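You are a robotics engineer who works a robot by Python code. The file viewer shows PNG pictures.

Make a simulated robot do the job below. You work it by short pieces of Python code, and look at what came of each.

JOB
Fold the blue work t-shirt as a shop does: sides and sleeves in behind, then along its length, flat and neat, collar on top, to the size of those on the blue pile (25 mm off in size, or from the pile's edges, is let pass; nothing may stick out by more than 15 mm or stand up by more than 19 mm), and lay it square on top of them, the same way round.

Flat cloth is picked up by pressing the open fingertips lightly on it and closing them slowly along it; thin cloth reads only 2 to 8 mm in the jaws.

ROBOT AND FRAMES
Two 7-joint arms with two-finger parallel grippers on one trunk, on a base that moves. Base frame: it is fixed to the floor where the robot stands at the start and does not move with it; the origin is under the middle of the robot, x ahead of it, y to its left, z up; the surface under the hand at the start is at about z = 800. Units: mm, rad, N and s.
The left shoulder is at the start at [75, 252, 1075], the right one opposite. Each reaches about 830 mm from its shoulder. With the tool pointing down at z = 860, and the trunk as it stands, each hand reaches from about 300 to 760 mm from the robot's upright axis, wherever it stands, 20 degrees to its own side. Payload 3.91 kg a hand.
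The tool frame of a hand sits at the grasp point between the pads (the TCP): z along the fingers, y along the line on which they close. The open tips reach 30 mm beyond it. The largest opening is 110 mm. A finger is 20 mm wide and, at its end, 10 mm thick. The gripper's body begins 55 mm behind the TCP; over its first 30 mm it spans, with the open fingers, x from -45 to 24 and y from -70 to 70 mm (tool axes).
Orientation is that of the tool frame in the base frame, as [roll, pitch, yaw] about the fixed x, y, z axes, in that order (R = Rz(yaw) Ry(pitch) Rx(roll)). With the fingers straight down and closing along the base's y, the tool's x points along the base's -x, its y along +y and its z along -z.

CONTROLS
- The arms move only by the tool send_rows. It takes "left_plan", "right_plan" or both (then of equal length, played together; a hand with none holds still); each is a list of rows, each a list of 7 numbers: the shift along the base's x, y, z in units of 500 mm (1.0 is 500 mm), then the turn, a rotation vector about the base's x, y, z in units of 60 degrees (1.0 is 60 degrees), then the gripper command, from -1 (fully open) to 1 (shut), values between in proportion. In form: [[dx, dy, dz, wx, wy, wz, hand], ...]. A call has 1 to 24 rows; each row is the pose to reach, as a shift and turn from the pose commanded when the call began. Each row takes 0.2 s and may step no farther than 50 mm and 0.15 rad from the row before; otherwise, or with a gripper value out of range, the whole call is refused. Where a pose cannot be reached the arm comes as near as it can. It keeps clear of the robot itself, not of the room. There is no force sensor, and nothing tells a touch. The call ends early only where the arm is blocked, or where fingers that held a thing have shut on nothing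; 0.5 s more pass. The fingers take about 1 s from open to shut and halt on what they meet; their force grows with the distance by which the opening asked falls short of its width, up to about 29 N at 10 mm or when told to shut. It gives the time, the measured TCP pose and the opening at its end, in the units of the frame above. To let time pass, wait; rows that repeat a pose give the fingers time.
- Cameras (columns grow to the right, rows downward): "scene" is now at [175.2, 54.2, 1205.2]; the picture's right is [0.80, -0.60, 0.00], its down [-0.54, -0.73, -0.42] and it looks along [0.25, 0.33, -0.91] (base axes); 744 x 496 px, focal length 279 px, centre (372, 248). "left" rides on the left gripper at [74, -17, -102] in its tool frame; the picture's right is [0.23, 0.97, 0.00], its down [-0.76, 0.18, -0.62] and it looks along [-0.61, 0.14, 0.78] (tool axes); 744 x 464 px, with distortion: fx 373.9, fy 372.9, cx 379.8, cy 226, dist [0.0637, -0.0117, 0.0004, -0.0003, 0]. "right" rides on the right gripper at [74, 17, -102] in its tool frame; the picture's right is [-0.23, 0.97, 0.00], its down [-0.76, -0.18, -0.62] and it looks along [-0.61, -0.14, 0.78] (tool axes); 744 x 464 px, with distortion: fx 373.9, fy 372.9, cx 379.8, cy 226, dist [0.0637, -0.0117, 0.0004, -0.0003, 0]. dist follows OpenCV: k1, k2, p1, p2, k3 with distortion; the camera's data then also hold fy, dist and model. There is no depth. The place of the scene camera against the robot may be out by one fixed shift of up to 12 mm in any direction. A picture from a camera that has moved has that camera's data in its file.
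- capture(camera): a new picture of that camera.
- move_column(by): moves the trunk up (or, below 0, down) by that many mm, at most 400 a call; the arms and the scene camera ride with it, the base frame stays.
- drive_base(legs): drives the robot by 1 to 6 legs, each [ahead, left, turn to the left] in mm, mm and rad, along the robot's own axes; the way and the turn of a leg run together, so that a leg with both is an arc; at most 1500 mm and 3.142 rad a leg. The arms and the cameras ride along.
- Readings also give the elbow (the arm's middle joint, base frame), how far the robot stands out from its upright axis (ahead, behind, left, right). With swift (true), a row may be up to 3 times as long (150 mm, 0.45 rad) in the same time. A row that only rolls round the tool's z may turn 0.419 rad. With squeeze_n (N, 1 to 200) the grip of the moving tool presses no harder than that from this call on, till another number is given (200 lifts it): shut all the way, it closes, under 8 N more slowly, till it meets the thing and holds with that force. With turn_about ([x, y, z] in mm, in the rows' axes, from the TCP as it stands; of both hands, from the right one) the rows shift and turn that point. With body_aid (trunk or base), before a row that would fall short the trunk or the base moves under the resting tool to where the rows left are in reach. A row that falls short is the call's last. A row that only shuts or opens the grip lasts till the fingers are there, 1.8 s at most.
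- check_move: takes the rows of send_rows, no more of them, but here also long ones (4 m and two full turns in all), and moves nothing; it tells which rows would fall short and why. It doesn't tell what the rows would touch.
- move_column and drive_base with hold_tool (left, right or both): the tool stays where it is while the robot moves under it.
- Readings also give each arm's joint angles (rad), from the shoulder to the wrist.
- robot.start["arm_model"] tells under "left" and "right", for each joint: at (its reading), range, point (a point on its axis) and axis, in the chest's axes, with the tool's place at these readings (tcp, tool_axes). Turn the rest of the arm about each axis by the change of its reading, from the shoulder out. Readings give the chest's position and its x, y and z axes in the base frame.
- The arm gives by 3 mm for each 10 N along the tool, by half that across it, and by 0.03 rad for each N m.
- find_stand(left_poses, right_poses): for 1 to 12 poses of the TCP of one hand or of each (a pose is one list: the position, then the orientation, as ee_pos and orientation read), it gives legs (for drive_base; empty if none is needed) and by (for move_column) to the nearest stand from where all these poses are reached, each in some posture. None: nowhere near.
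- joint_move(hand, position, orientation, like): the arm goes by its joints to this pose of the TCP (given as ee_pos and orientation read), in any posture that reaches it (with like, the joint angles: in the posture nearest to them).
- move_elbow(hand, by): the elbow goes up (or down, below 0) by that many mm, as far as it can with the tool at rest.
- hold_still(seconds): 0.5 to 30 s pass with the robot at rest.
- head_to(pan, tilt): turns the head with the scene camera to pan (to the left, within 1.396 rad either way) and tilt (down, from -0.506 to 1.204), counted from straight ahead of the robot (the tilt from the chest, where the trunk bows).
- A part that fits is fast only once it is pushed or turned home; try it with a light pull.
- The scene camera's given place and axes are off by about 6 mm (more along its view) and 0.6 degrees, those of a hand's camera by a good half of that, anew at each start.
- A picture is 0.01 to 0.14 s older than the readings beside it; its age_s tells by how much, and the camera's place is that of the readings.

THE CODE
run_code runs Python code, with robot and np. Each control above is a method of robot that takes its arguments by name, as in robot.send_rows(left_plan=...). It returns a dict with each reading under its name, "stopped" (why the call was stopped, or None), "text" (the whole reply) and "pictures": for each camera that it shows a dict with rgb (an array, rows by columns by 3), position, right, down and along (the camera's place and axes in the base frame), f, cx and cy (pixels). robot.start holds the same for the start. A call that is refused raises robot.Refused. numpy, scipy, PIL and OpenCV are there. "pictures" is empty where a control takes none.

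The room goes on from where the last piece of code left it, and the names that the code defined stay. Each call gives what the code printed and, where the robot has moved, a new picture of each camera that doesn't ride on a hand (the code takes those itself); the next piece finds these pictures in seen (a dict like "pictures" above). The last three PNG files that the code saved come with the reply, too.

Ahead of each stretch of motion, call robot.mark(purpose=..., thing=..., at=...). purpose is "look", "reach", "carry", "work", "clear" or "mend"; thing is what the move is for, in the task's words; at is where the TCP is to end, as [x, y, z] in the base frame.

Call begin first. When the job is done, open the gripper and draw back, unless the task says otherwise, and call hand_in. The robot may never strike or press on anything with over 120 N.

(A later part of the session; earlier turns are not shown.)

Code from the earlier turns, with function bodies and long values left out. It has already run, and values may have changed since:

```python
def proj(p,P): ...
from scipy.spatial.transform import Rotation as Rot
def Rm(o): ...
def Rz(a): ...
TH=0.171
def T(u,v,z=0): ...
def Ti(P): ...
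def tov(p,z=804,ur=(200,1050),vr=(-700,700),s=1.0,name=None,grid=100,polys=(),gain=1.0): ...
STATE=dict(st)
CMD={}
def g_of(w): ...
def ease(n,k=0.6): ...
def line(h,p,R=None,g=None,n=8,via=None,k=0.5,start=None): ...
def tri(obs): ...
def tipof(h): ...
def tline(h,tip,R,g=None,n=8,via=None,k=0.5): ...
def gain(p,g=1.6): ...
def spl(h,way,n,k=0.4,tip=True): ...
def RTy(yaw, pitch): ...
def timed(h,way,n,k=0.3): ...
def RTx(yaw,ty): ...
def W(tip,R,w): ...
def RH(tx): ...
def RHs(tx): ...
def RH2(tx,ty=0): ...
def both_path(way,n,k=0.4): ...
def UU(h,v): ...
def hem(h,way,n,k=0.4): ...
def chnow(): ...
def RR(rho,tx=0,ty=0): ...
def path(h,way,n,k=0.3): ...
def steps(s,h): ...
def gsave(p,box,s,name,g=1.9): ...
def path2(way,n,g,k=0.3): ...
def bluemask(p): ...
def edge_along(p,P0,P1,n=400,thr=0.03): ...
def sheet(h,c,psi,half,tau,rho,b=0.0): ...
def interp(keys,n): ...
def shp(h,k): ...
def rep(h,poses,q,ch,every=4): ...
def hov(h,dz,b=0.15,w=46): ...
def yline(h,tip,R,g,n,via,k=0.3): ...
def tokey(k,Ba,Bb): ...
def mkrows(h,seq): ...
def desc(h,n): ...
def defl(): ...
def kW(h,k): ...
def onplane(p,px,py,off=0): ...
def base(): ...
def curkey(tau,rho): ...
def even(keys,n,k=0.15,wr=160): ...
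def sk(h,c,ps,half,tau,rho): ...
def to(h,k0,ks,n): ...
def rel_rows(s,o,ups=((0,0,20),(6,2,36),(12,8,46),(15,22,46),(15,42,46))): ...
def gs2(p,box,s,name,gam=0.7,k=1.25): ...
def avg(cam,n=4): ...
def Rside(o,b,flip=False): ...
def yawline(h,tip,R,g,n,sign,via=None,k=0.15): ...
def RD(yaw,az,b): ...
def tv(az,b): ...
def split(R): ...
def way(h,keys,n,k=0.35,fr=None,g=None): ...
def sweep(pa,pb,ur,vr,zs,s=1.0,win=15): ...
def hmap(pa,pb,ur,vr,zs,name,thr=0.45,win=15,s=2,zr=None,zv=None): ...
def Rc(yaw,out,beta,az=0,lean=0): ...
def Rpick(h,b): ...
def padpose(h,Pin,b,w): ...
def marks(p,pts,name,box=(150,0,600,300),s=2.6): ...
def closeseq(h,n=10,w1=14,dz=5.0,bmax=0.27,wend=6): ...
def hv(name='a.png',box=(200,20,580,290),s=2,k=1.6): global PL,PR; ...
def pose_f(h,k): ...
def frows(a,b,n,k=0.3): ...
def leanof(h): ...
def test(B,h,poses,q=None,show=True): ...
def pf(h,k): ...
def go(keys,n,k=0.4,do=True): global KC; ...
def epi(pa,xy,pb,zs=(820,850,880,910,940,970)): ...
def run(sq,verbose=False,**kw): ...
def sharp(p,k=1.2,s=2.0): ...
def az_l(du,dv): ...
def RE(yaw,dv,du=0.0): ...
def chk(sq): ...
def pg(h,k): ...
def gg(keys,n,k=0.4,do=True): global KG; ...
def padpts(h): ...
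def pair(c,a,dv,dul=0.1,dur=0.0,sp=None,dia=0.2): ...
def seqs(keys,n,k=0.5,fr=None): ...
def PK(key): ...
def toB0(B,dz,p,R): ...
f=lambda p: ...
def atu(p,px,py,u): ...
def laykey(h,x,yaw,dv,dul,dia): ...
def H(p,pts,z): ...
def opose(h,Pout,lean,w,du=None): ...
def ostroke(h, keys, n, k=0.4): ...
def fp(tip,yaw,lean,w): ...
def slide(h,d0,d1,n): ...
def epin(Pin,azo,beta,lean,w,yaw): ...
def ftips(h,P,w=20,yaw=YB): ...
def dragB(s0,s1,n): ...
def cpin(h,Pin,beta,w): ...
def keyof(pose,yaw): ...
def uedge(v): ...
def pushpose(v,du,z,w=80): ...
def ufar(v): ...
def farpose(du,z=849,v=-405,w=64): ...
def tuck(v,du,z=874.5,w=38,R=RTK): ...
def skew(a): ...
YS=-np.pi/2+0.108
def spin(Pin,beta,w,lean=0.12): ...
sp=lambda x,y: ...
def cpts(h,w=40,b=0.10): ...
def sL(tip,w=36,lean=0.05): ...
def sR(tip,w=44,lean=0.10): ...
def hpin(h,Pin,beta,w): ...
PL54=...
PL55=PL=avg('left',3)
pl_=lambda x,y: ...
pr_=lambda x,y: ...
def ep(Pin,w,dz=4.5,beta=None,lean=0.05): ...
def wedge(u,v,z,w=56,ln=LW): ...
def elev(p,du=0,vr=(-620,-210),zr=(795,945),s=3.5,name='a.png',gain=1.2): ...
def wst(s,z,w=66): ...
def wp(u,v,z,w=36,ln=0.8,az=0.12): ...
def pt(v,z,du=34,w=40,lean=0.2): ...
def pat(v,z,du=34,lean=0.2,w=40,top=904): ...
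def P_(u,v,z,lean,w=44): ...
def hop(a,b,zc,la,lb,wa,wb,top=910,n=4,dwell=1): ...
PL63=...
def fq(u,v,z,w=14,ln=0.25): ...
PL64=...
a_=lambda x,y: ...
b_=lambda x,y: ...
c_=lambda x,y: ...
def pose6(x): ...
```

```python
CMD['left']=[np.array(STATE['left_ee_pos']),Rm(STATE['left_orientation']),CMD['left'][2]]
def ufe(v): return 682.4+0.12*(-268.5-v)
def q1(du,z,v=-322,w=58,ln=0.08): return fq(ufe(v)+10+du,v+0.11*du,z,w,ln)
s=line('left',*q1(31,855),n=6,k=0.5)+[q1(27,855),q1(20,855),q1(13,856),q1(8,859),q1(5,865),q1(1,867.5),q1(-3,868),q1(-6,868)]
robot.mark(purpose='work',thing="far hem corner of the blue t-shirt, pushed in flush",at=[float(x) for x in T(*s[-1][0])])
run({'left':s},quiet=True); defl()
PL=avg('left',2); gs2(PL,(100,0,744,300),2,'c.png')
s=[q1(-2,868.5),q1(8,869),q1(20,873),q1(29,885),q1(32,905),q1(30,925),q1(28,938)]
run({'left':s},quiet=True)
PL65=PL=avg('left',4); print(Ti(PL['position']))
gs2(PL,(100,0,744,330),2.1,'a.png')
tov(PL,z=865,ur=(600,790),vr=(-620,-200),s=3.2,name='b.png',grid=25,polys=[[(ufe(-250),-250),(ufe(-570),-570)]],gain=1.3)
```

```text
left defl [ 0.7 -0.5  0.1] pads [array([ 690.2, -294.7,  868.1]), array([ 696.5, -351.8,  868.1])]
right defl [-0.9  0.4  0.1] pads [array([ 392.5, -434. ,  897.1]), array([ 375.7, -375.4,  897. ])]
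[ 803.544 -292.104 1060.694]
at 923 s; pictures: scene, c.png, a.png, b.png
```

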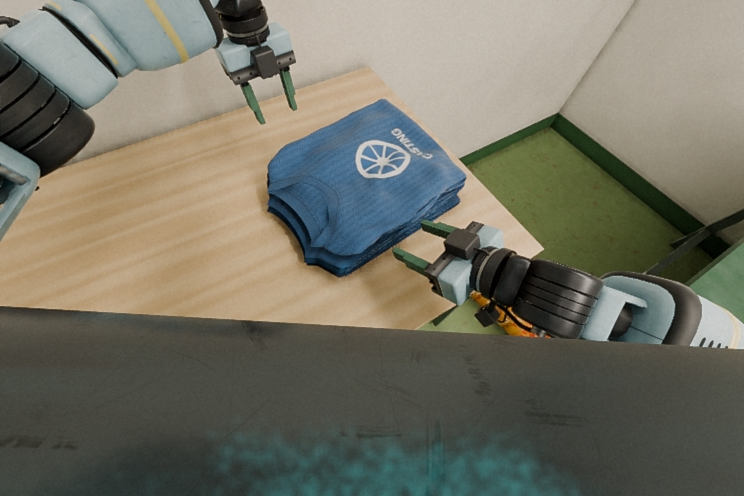

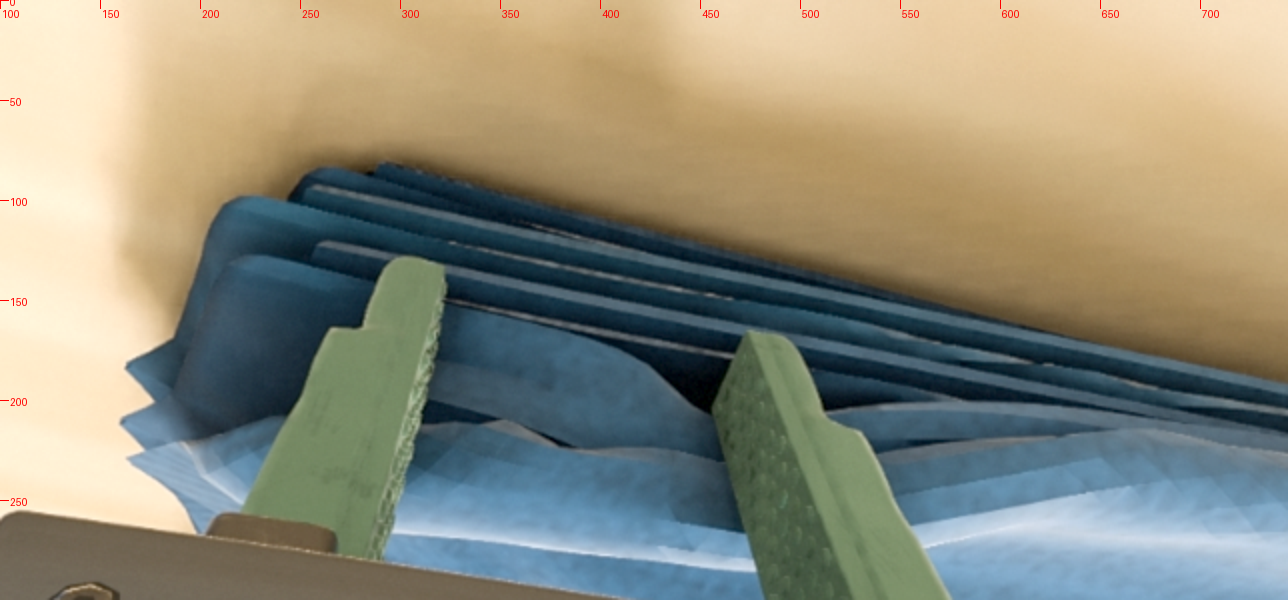

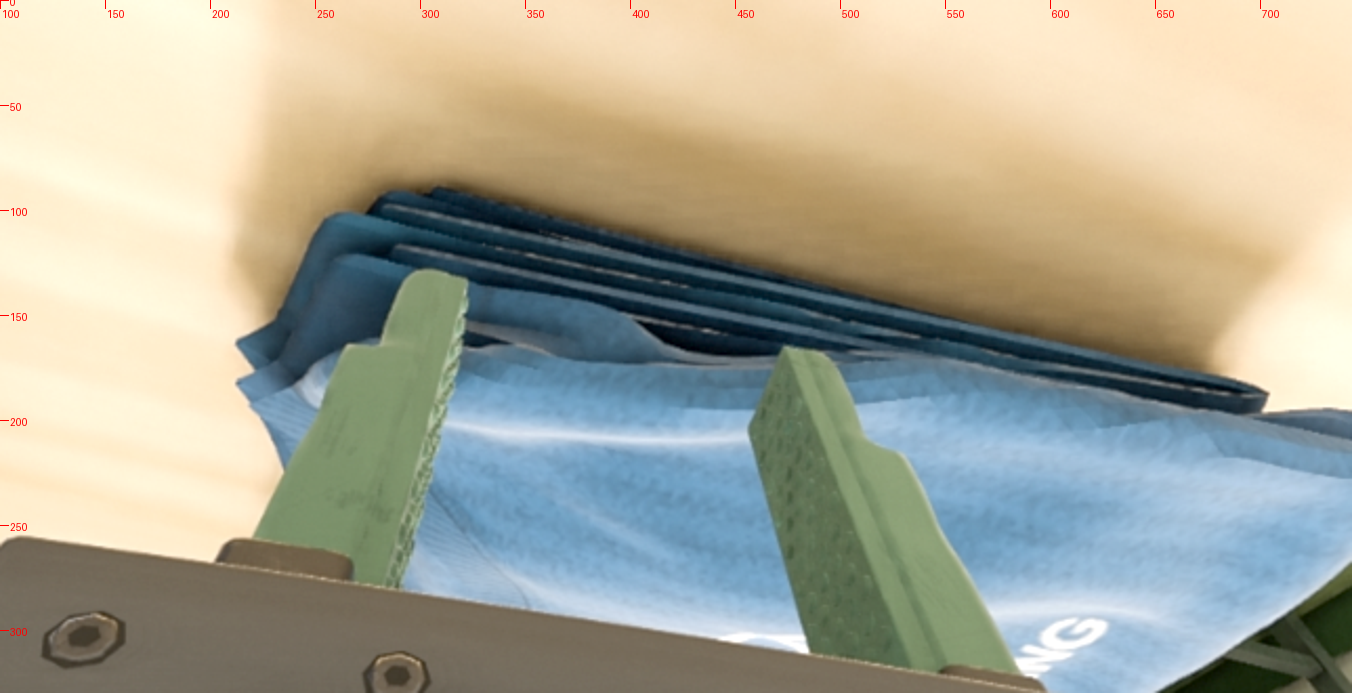

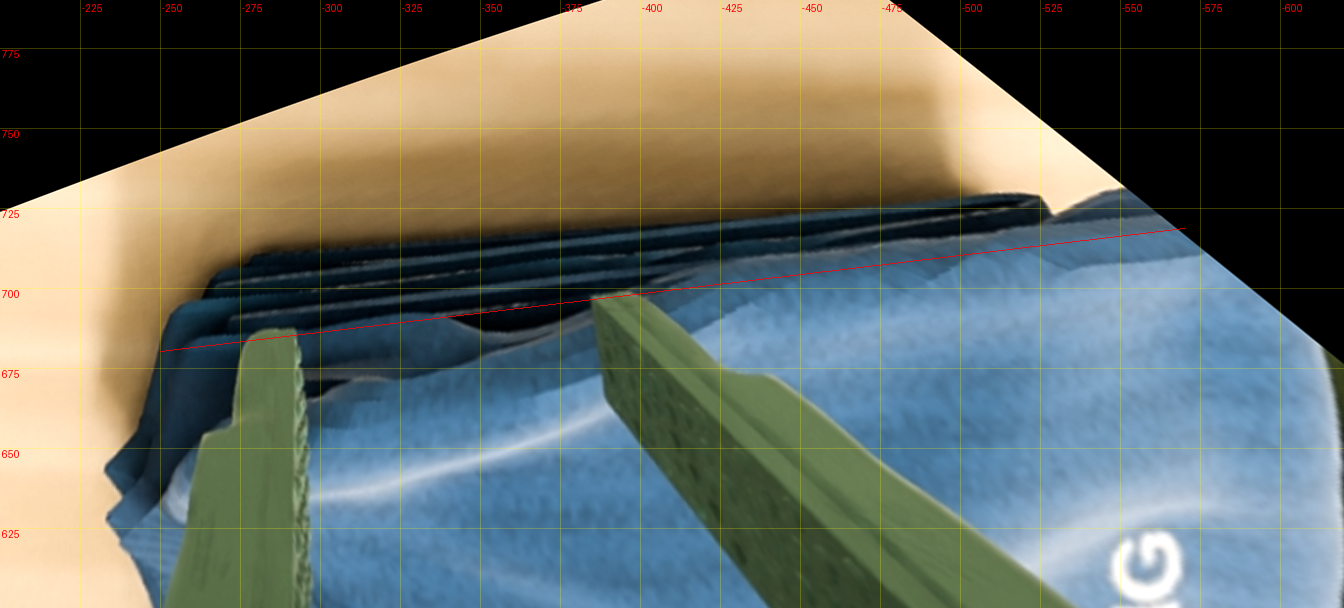

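```python
def q2(du,z,v,ln=0.72,w=3): return fp([ufe(v)+12+du,v+0.11*du,z],YS,ln,w)
for v in (-515,-525,-535):
    for ln in (0.7,0.75,0.8):
        print(v,ln,chk({'left':way('left',[([738,-420,945],YS-0.3,YS,0.4),keyof(q2(19,895,v,ln),YS),keyof(q2(19,865,v,ln),YS)],14)})[:110])
```

```text
-515 0.7 every row is in reach
-515 0.75 every row is in reach
-515 0.8 every row is in reach
-525 0.7 left hand would fall short: row 12, 13, 14 (row 12: the arm is stretched; short by 6.0 mm and 0.0 rad; the las
-525 0.75 every row is in reach
-525 0.8 every row is in reach
-535 0.7 left hand would fall short: row 9, 10, 11, 12, 13, 14 (row 9: the arm is stretched; short by 12.0 mm and 0.035
-535 0.75 left hand would fall short: row 10, 11, 12, 13, 14 (row 10: the arm is stretched; short by 7.0 mm and 0.0 rad;
-535 0.8 left hand would fall short: row 13, 14 (row 13: the arm is stretched; short by 5.0 mm and 0.0 rad; the last po
at 923 s; pictures: scene
```

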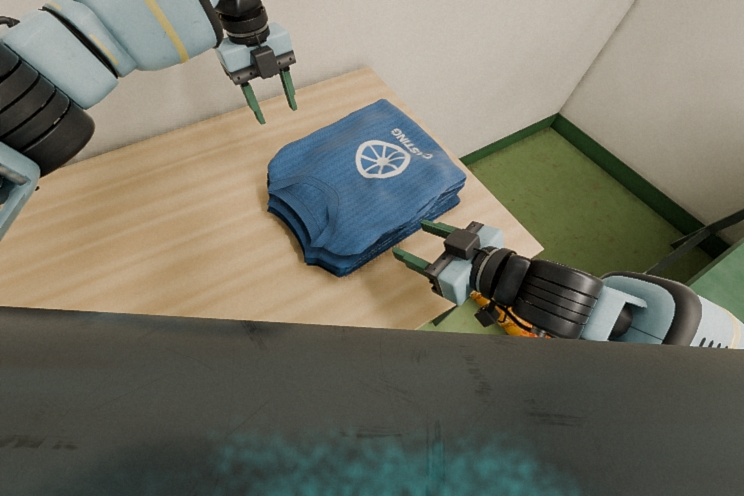

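```python
s=way('left',[([742,-420,945],YS-0.45,YS,0.4),keyof(q2(20,905,-520,0.75),YS)],16,k=0.4,g=g_of(3),fr=[0.6,1])
s+=[q2(19,z,-525,0.75) for z in (890,876,866)]
robot.mark(purpose='work',thing="far side of the blue t-shirt at the fold, pushed in flush",at=[float(x) for x in T(*q2(-3,874.5,-525,0.75)[0])])
print(steps(s,'left'))
if run({'left':s},quiet=True):
    defl(); PL=avg('left',2); gs2(PL,(100,0,744,300),2,'a.png')
    s=[q2(16,865,-525,0.75),q2(11,865.5,-525,0.75),q2(7,869,-525,0.75),q2(4,873.5,-525,0.75),q2(0,874.5,-525,0.75),q2(-3,874.5,-525,0.75)]
    run({'left':s},quiet=True); defl()
    PL=avg('left',2); gs2(PL,(100,0,744,300),2,'b.png')
    S=avg('scene',3); gs2(S,(240,85,480,290),4.5,'c.png')
```

```text
[16.626  0.141]
left defl [-0.3 -0.6 -0.5] pads [array([ 742.8, -523.6,  865.6]), array([ 744.9, -523.4,  865.6])]
right defl [-1.   0.3  0.1] pads [array([ 392.3, -434. ,  897.1]), array([ 375.6, -375.5,  897. ])]
left defl [ 0.3 -0.4  0.2] pads [array([ 721.5, -525.9,  874.7]), array([ 723.6, -525.6,  874.8])]
right defl [-1.   0.4 -0. ] pads [array([ 392.4, -433.9,  897. ]), array([ 375.6, -375.4,  896.9])]
at 930 s; pictures: scene, a.png, b.png, c.png
```

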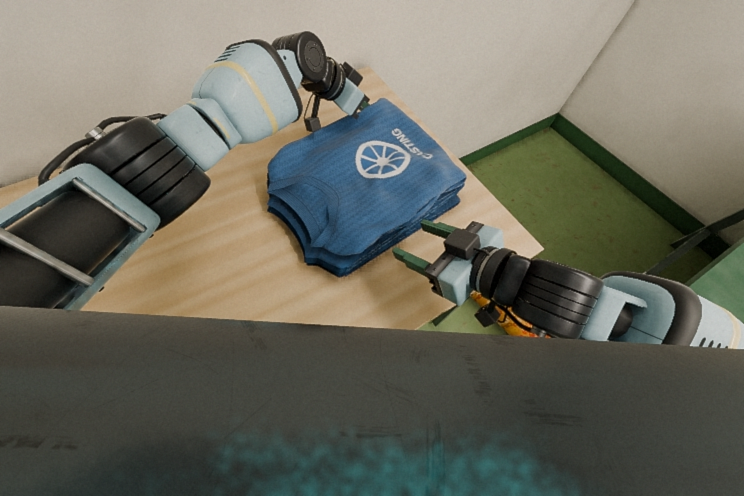

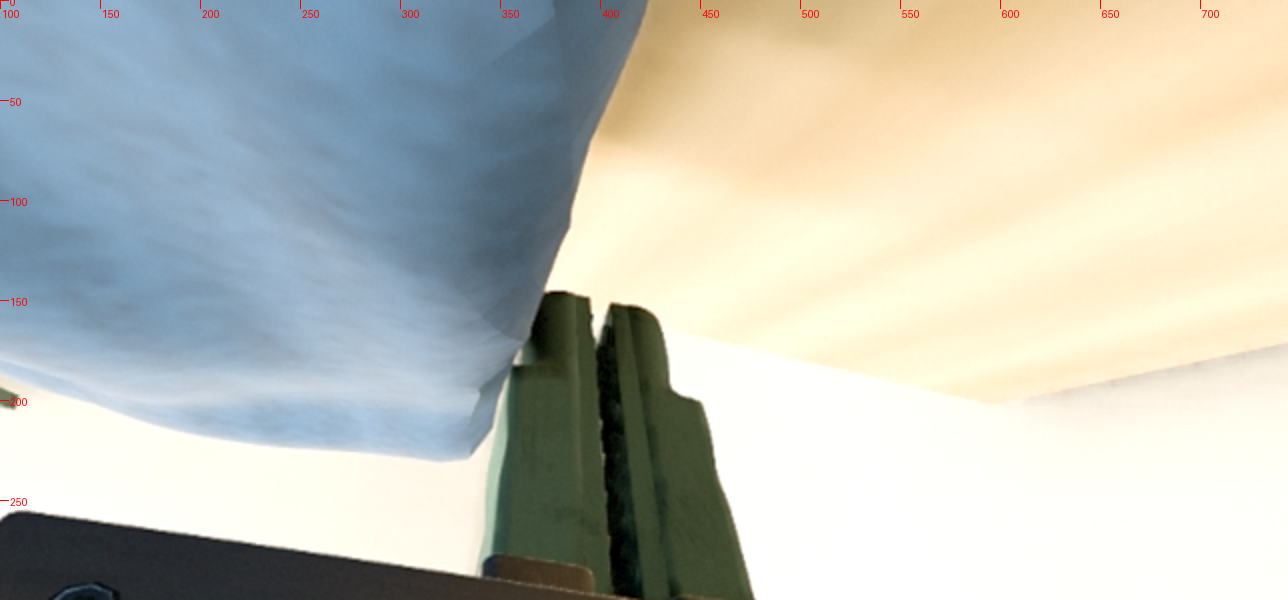

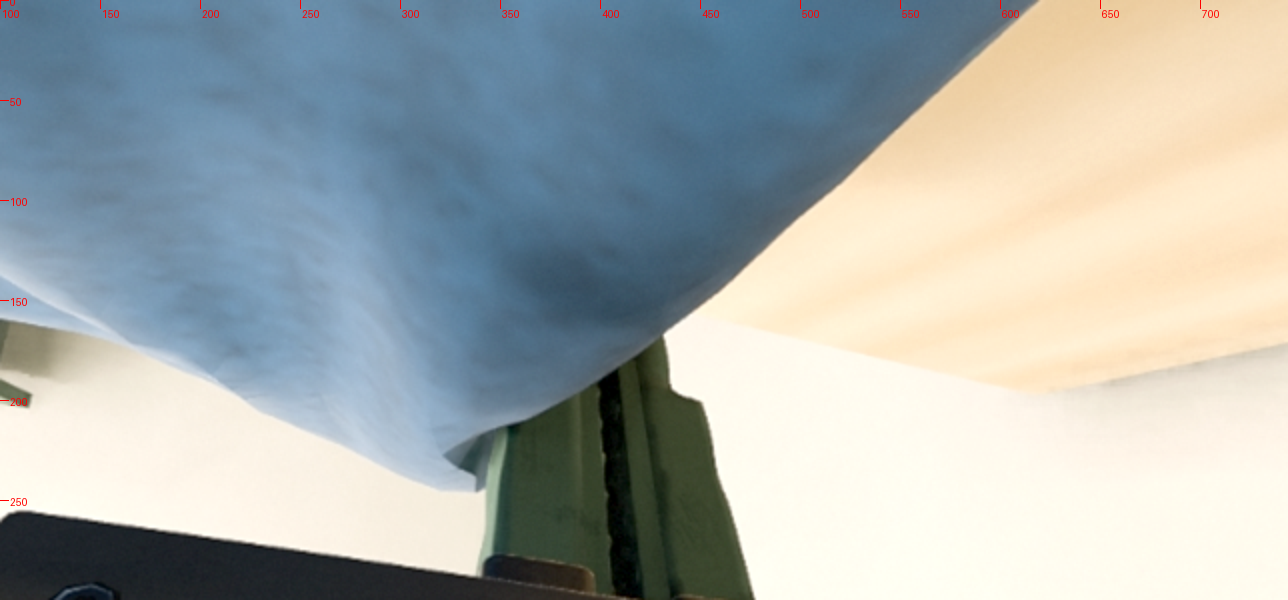

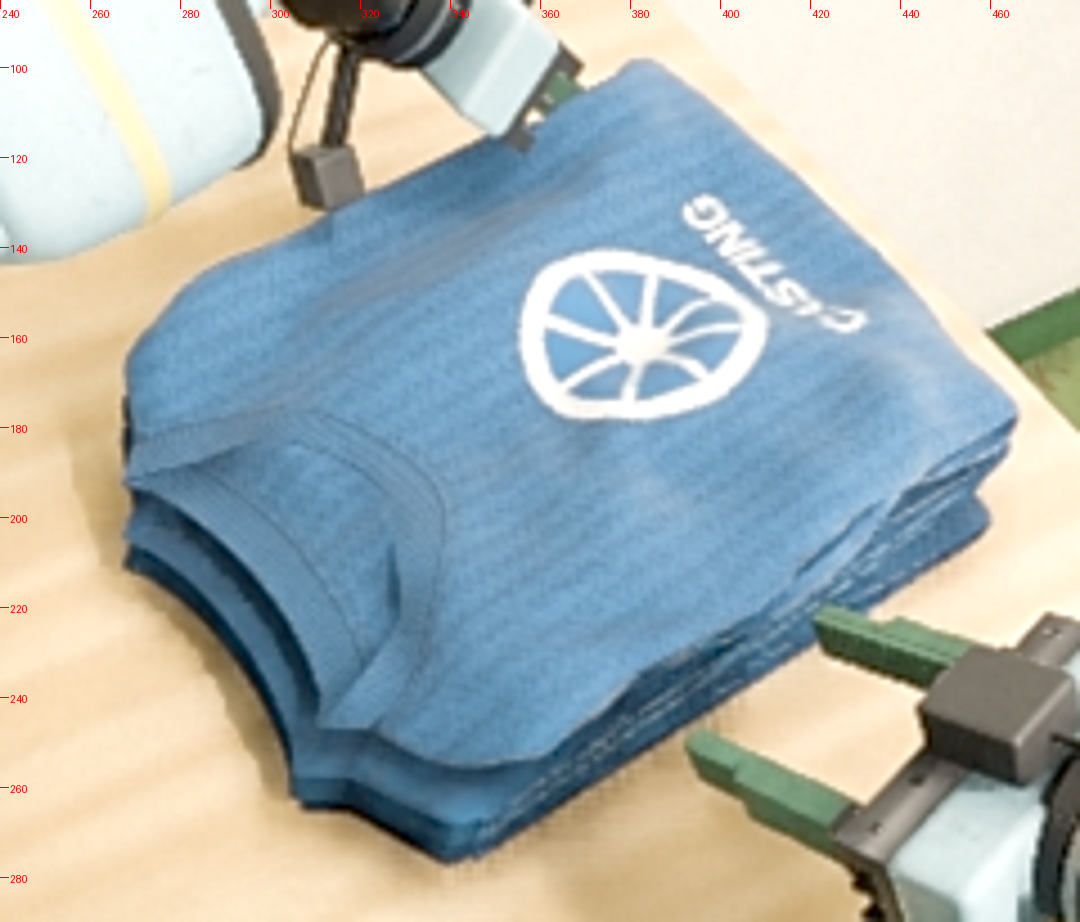

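```python
s=[q2(2,875,-525,0.75),q2(12,874,-525,0.75),q2(22,872,-521,0.74),q2(27,869,-505,0.71),q2(28,867,-483,0.67),q2(27,865,-462,0.63),q2(24,864,-449,0.6),q2(18,864,-446,0.6),q2(12,864,-446,0.6),q2(7,868,-446,0.6),q2(4,872.5,-446,0.6),q2(0,873.5,-446,0.6),q2(-4,873.5,-446,0.6)]
robot.mark(purpose='work',thing="middle of the blue t-shirt's far side, pushed in flush",at=[float(x) for x in T(*s[-1][0])])
if run({'left':s},quiet=True):
    defl()
    s=[q2(0,874,-446,0.6),q2(10,874,-446,0.6),q2(20,879,-446,0.6),q2(26,895,-445,0.58)]
    run({'left':s},quiet=True)
    s=way('left',[([738,-425,960],YS-0.5,YS,0.4),([715,-385,1045],-np.pi+0.1,-1.3,0.2)],16,k=0.45,g=g_of(90))
    robot.mark(purpose='look',thing='the blue t-shirt on the pile, to measure it',at=[float(x) for x in T(*s[-1][0])])
    run({'left':s})
    PL66=PL=avg('left',4); PR66=PR=avg('right',4); S66=S=avg('scene',6)
    print(Ti(PL['position']))
    tov(PL,z=878,ur=(400,770),vr=(-640,-180),s=2.6,name='a.png',grid=25,polys=[[(ufe(-250),-250),(ufe(-570),-570)]],gain=1.15)
    elev(PR,0,vr=(-600,-240),zr=(835,935),s=4,name='b.png'); gs2(S,(240,85,480,290),5.5,'c.png')
```

```text
left defl [ 0.7 -0.1 -0.2] pads [array([ 711.4, -446.8,  873.4]), array([ 713.5, -446.5,  873.4])]
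right defl [-0.9  0.4  0.1] pads [array([ 392.5, -434. ,  897.1]), array([ 375.7, -375.4,  897. ])]
NOT RUN {'left': array([13.637,  0.157])} every row is in reach
[ 705.157 -317.8    963.979]
at 934 s; pictures: scene, a.png, b.png, c.png
```

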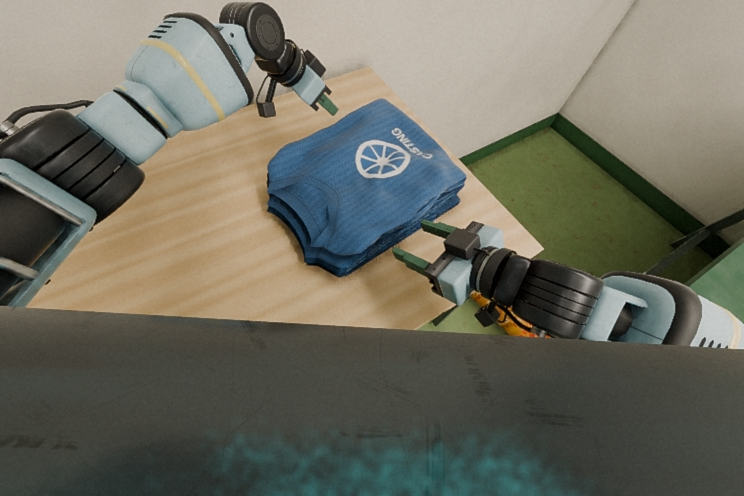

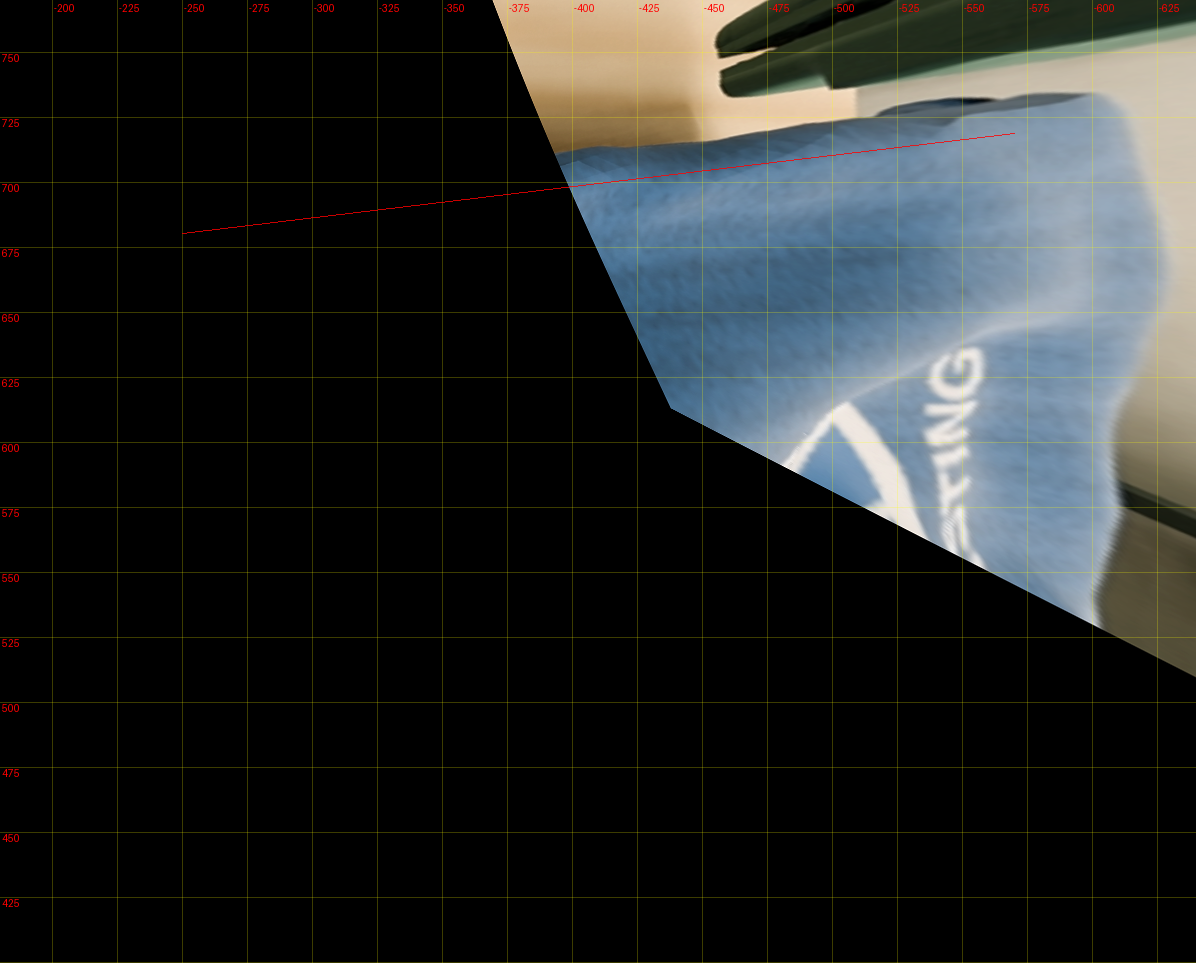

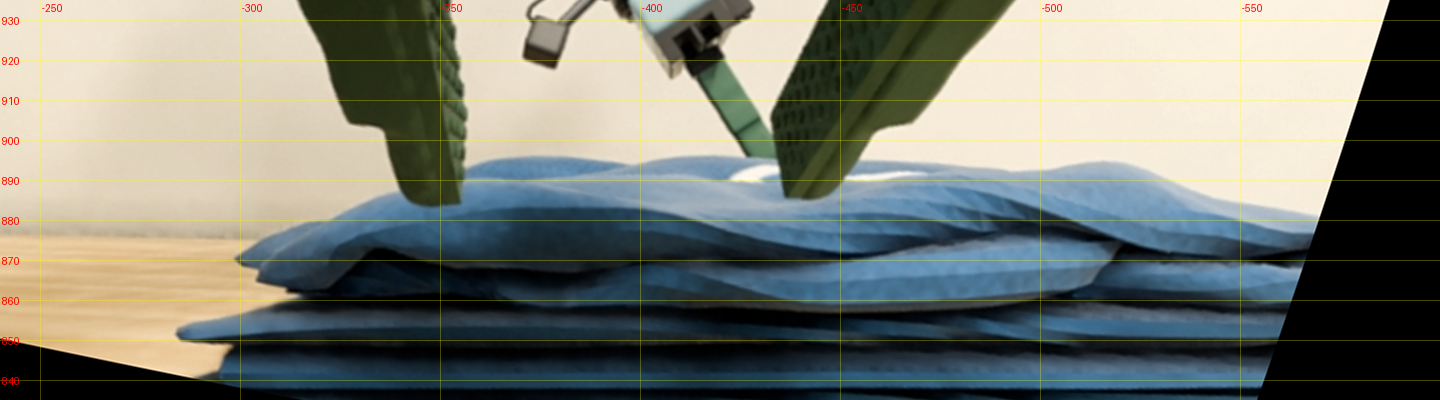

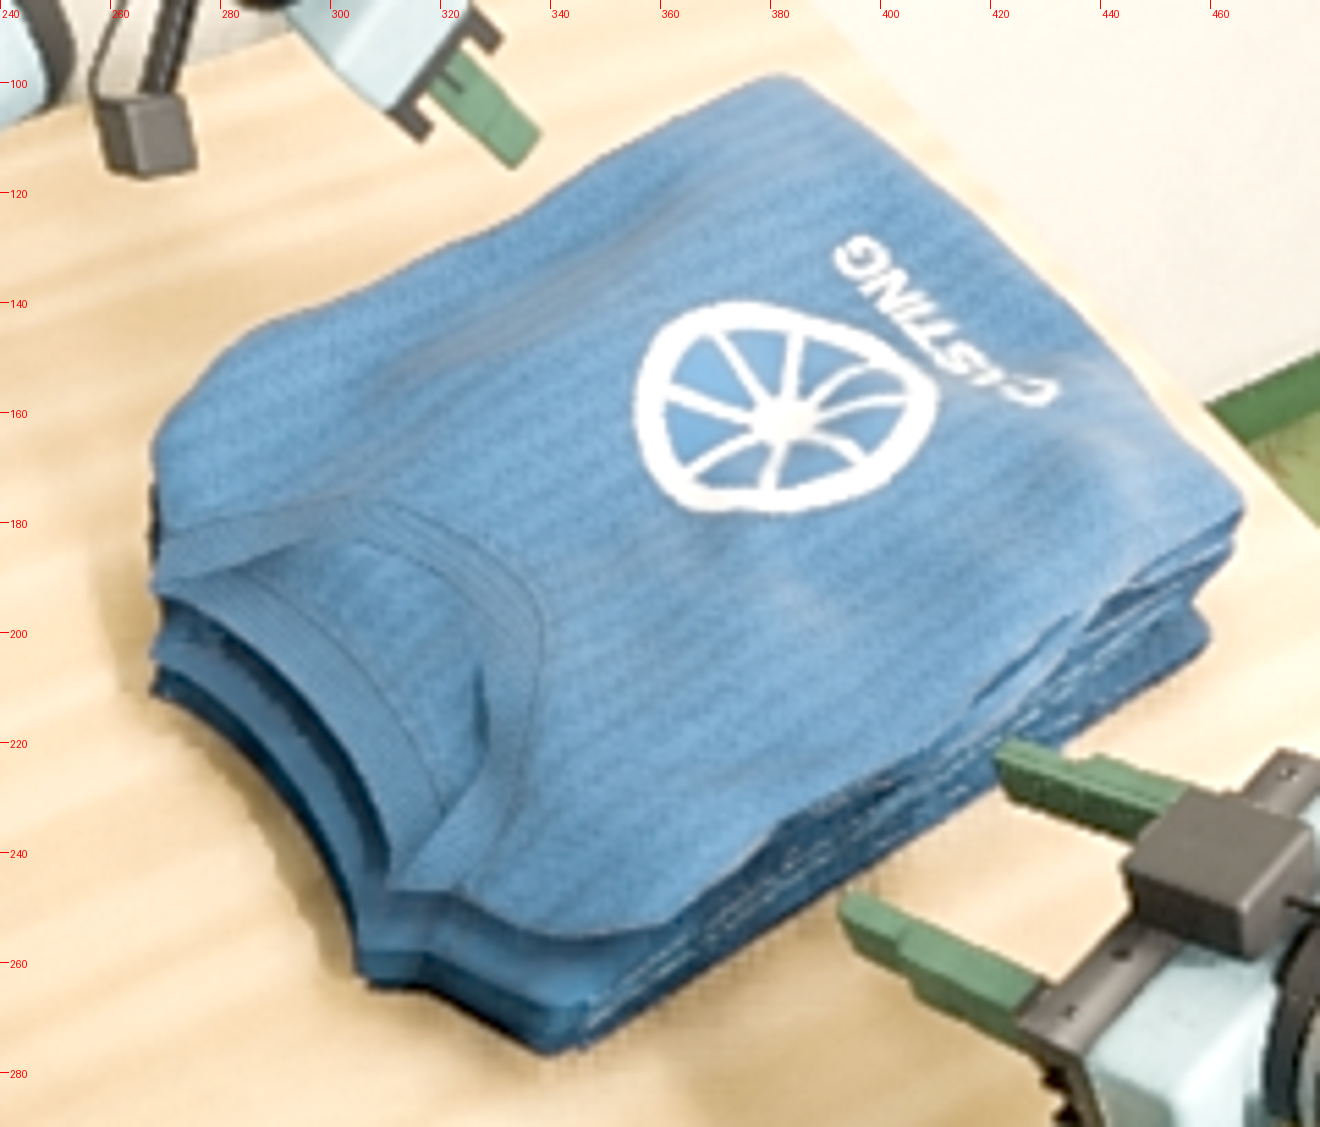

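```python
for h in('left','right'): CMD[h]=[np.array(STATE[h+'_ee_pos']),Rm(STATE[h+'_orientation']),CMD[h][2]]
print('ridge',H(S,[sp(1060,380),sp(1100,450),sp(1140,500)],890))
L=line('left',*P_(684,-540,908,0.6,50),n=10,via=P_(735,-480,925,0.6,50)[0],k=0.4)+[P_(684,-541,z,0.6,50) for z in (897,886,878.5,875.8)]
Rr=line('right',*wp(497,-541,908,w=26),n=10,via=wp(410,-500,925,w=26)[0],k=0.4)+[wp(497,-541,z,w=26) for z in (897,886,877.5,874.3)]
sq={'left':L,'right':Rr}; print({h:steps(sq[h],h) for h in sq})
robot.mark(purpose='reach',thing='fold end of the blue t-shirt, to slide it square',at=[float(x) for x in T(*Rr[-1][0])])
if run(sq,quiet=True):
    defl(); S67=S=avg('scene',4); gs2(S,(240,85,480,290),5,'c.png'); PR=avg('right',2); gs2(PR,(0,0,744,300),1.8,'a.png')
```

```text
ridge [(524, -554), (490, -547), (464, -545)]
{'left': array([14.896,  0.002]), 'right': array([21.641,  0.036])}
left defl [-0.3 -0.1  0.9] pads [array([ 658.9, -543.9,  876.7]), array([ 708.6, -538.5,  876.9])]
right defl [0.3 0.3 1.7] pads [array([ 498.8, -553.5,  876. ]), array([ 495.7, -527.8,  876.1])]
at 938 s; pictures: scene, c.png, a.png
```

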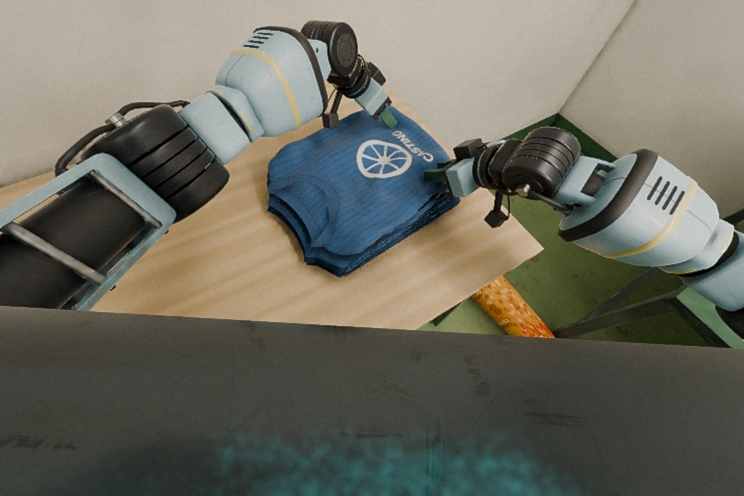

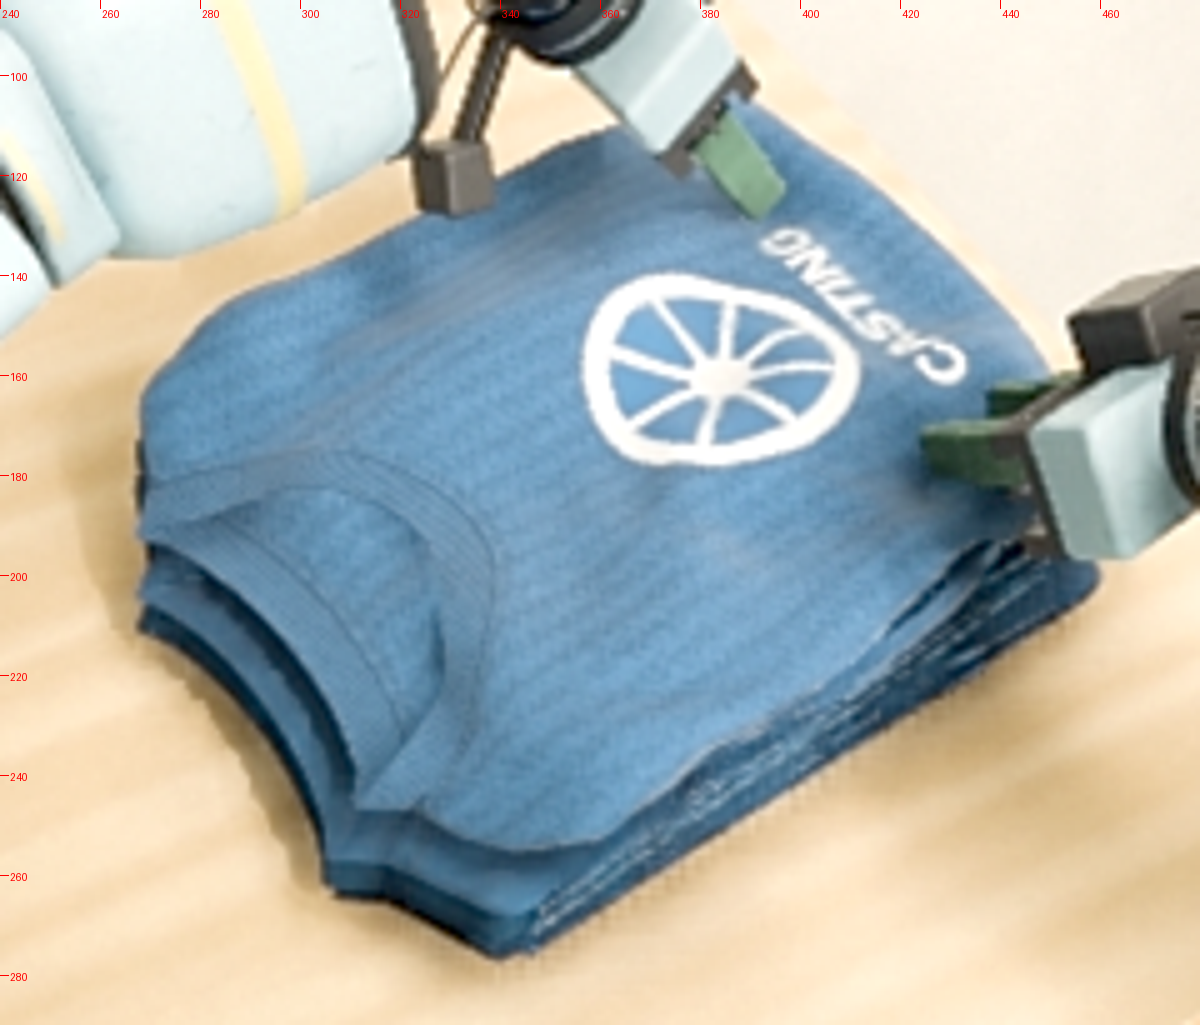

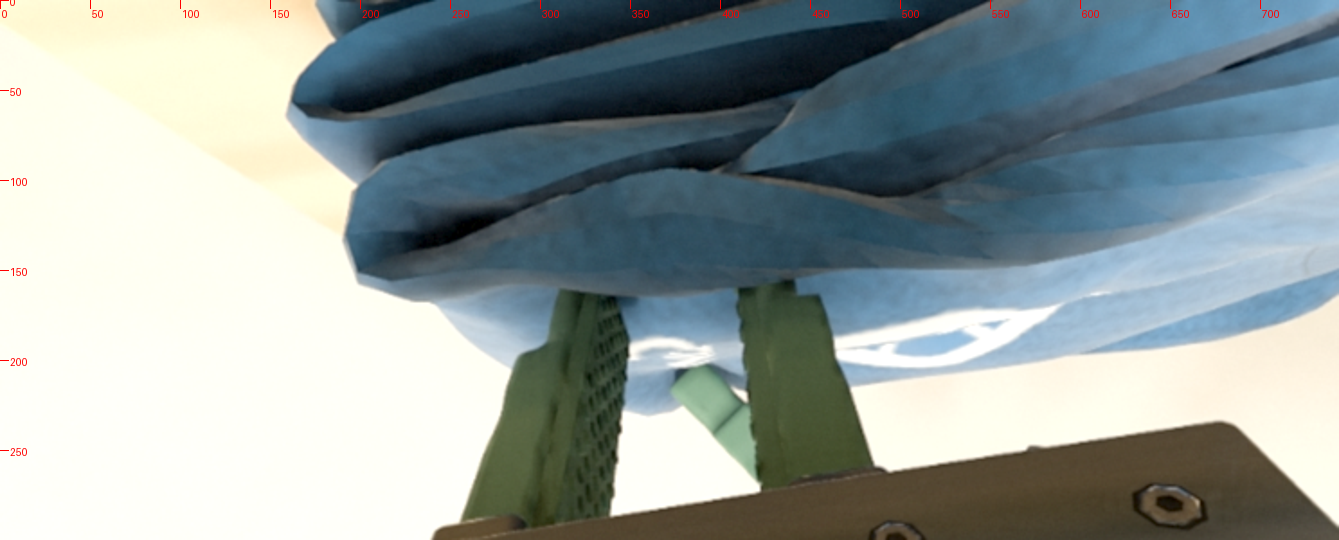

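```python
PRa=avg('right',2)
robot.mark(purpose='work',thing='fold end of the blue t-shirt, slid square on the pile',at=[float(x) for x in T(*wp(486,-542,875,w=26)[0])])
sq={'left':[P_(684-14*s,-541-1.5*s,875.6,0.6,50) for s in ease(5,0.5)],'right':[wp(497-11*s,-541-1.2*s,875,w=26) for s in ease(5,0.5)]}
run(sq,quiet=True); defl()
S68=S=avg('scene',4); gs2(S,(240,85,480,290),5,'c.png'); PR=avg('right',2); gs2(PR,(0,0,744,300),1.8,'a.png')
print(Ti(PRa['position']),Ti(PR['position']))
```

```text
left defl [ 0.6 -0.   0.8] pads [array([ 646. , -545.3,  876.3]), array([ 695.7, -539.8,  876.7])]
right defl [1.6 0.2 0.8] pads [array([ 489.2, -554.8,  875.9]), array([ 486.2, -529.1,  876. ])]
[ 354.386 -538.891  916.014] [ 344.664 -539.957  915.819]
at 941 s; pictures: scene, c.png, a.png
```

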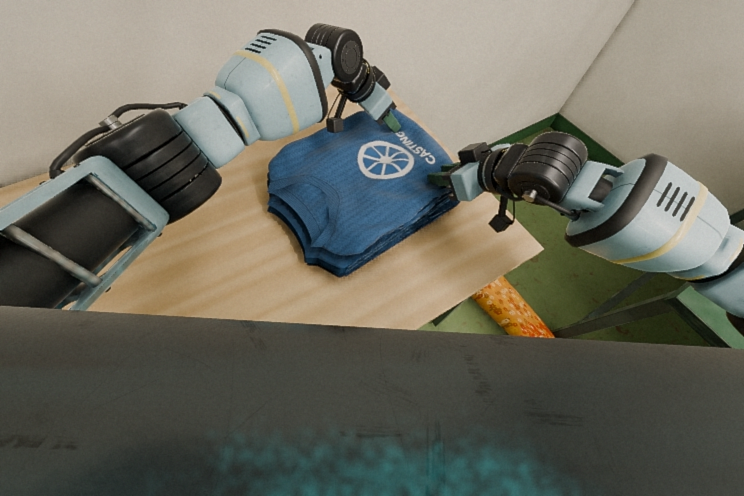

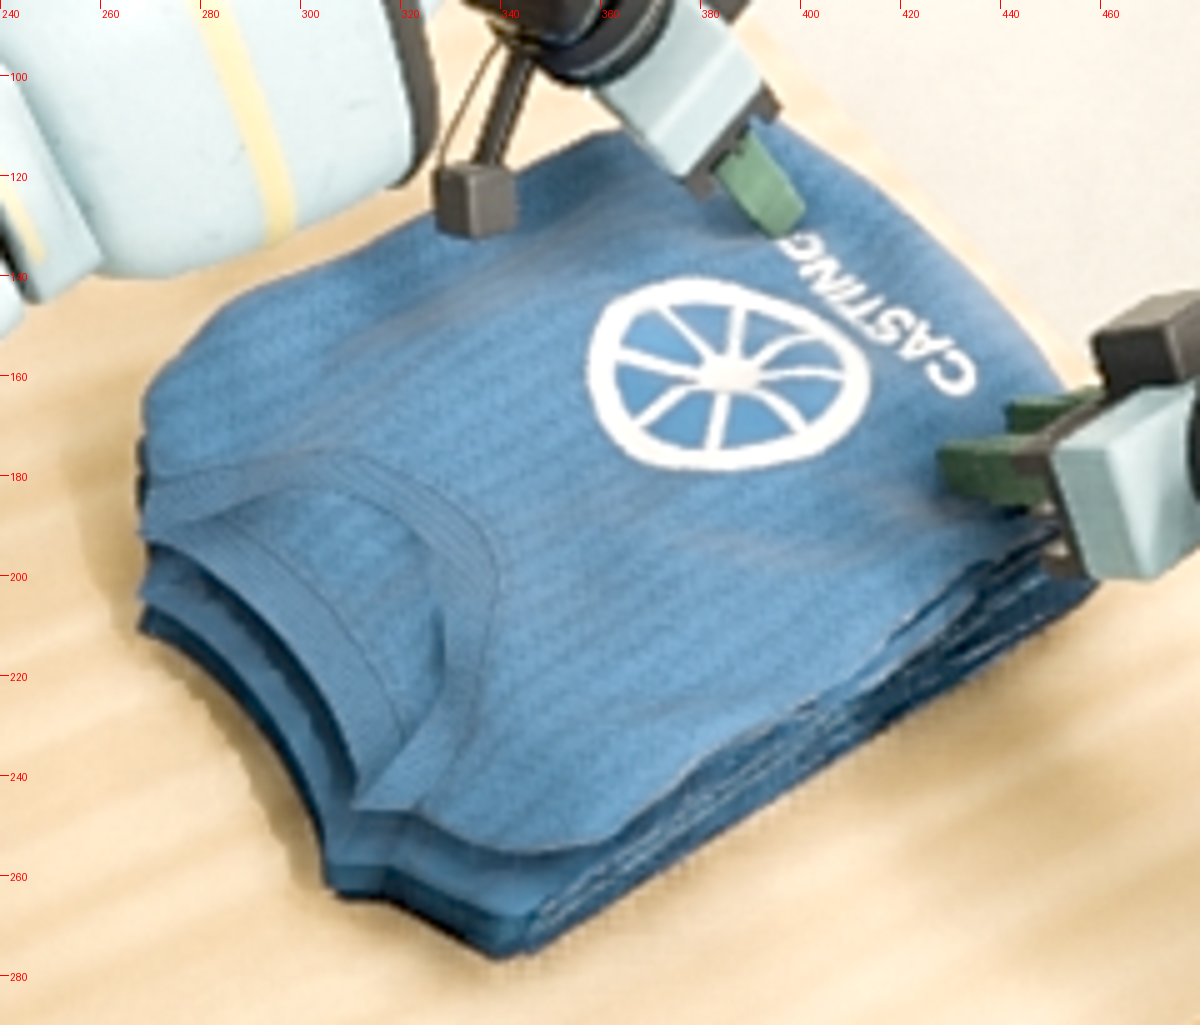

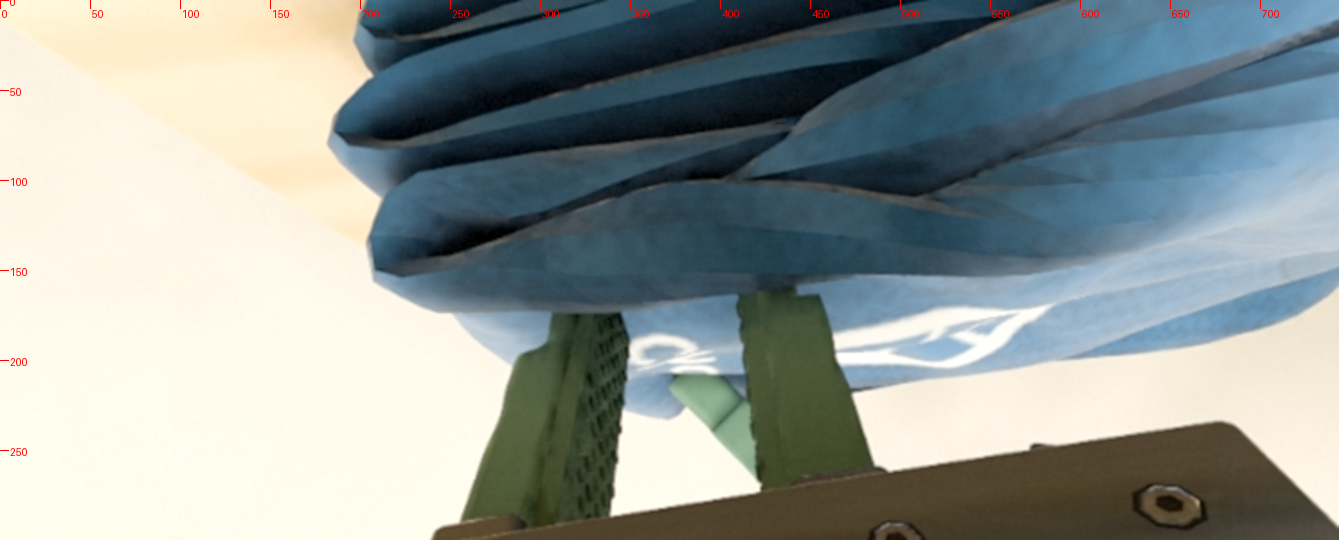

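```python
sq={'left':[P_(670-8*s,-542.5-0.9*s,875.3,0.6,50) for s in ease(3,0.5)]+[P_(662,-543.4,z,0.6,50) for z in (881,893,908)],
    'right':[wp(486-5*s,-542.2-0.6*s,874.8,w=26) for s in ease(3,0.5)]+[wp(481,-542.8,z,w=26) for z in (881,893,908)]}
run(sq,quiet=True)
robot.mark(purpose='look',thing='the blue t-shirt on the pile, to measure it',at=[float(x) for x in T(430,-425,1085)])
sq={'left':way('left',[([680,-480,975],YS-0.6,YS,0.45),([705,-385,1055],-np.pi+0.1,-1.3,0.2)],19,k=0.45,g=g_of(100)),
    'right':way('right',[([455,-500,985],0.12,0.12,0.4),([432,-425,1055],0.12,-1.5,0.02)],19,k=0.45,g=g_of(100))}
print({h:steps(sq[h],h) for h in sq})
if run(sq):
    S69=S=avg('scene',6); PL69=PL=avg('left',4); PR69=PR=avg('right',4)
    gs2(S,(240,85,480,290),5.5,'a.png'); gs2(PL,(60,0,744,330),2,'b.png'); gs2(PR,(0,0,684,330),2,'c.png')
```

```text
{'left': array([14.81,  0.12]), 'right': array([13.122,  0.053])}
t 947.5 stopped None base [  78.4 -136.4] -0.582 chest [133.7, -136.7, 1181.1]
  left [ 703.7 -379.9 1084.5] rot [ 0.06  -0.295 -3.031] w 99.8 q [1.993, 0.321, -1.257, 1.021, 1.428, -1.656, -1.78] elb [ 576.  -70. 1189.]
  right [ 432.5 -424.2 1085.3] rot [-0.018 -0.001  0.115] w 100.8 q [2.053, 0.335, -1.363, 1.733, -1.47, 1.801, -2.421] elb [ 210. -624. 1205.]
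at 948 s; pictures: scene, a.png, b.png, c.png
```

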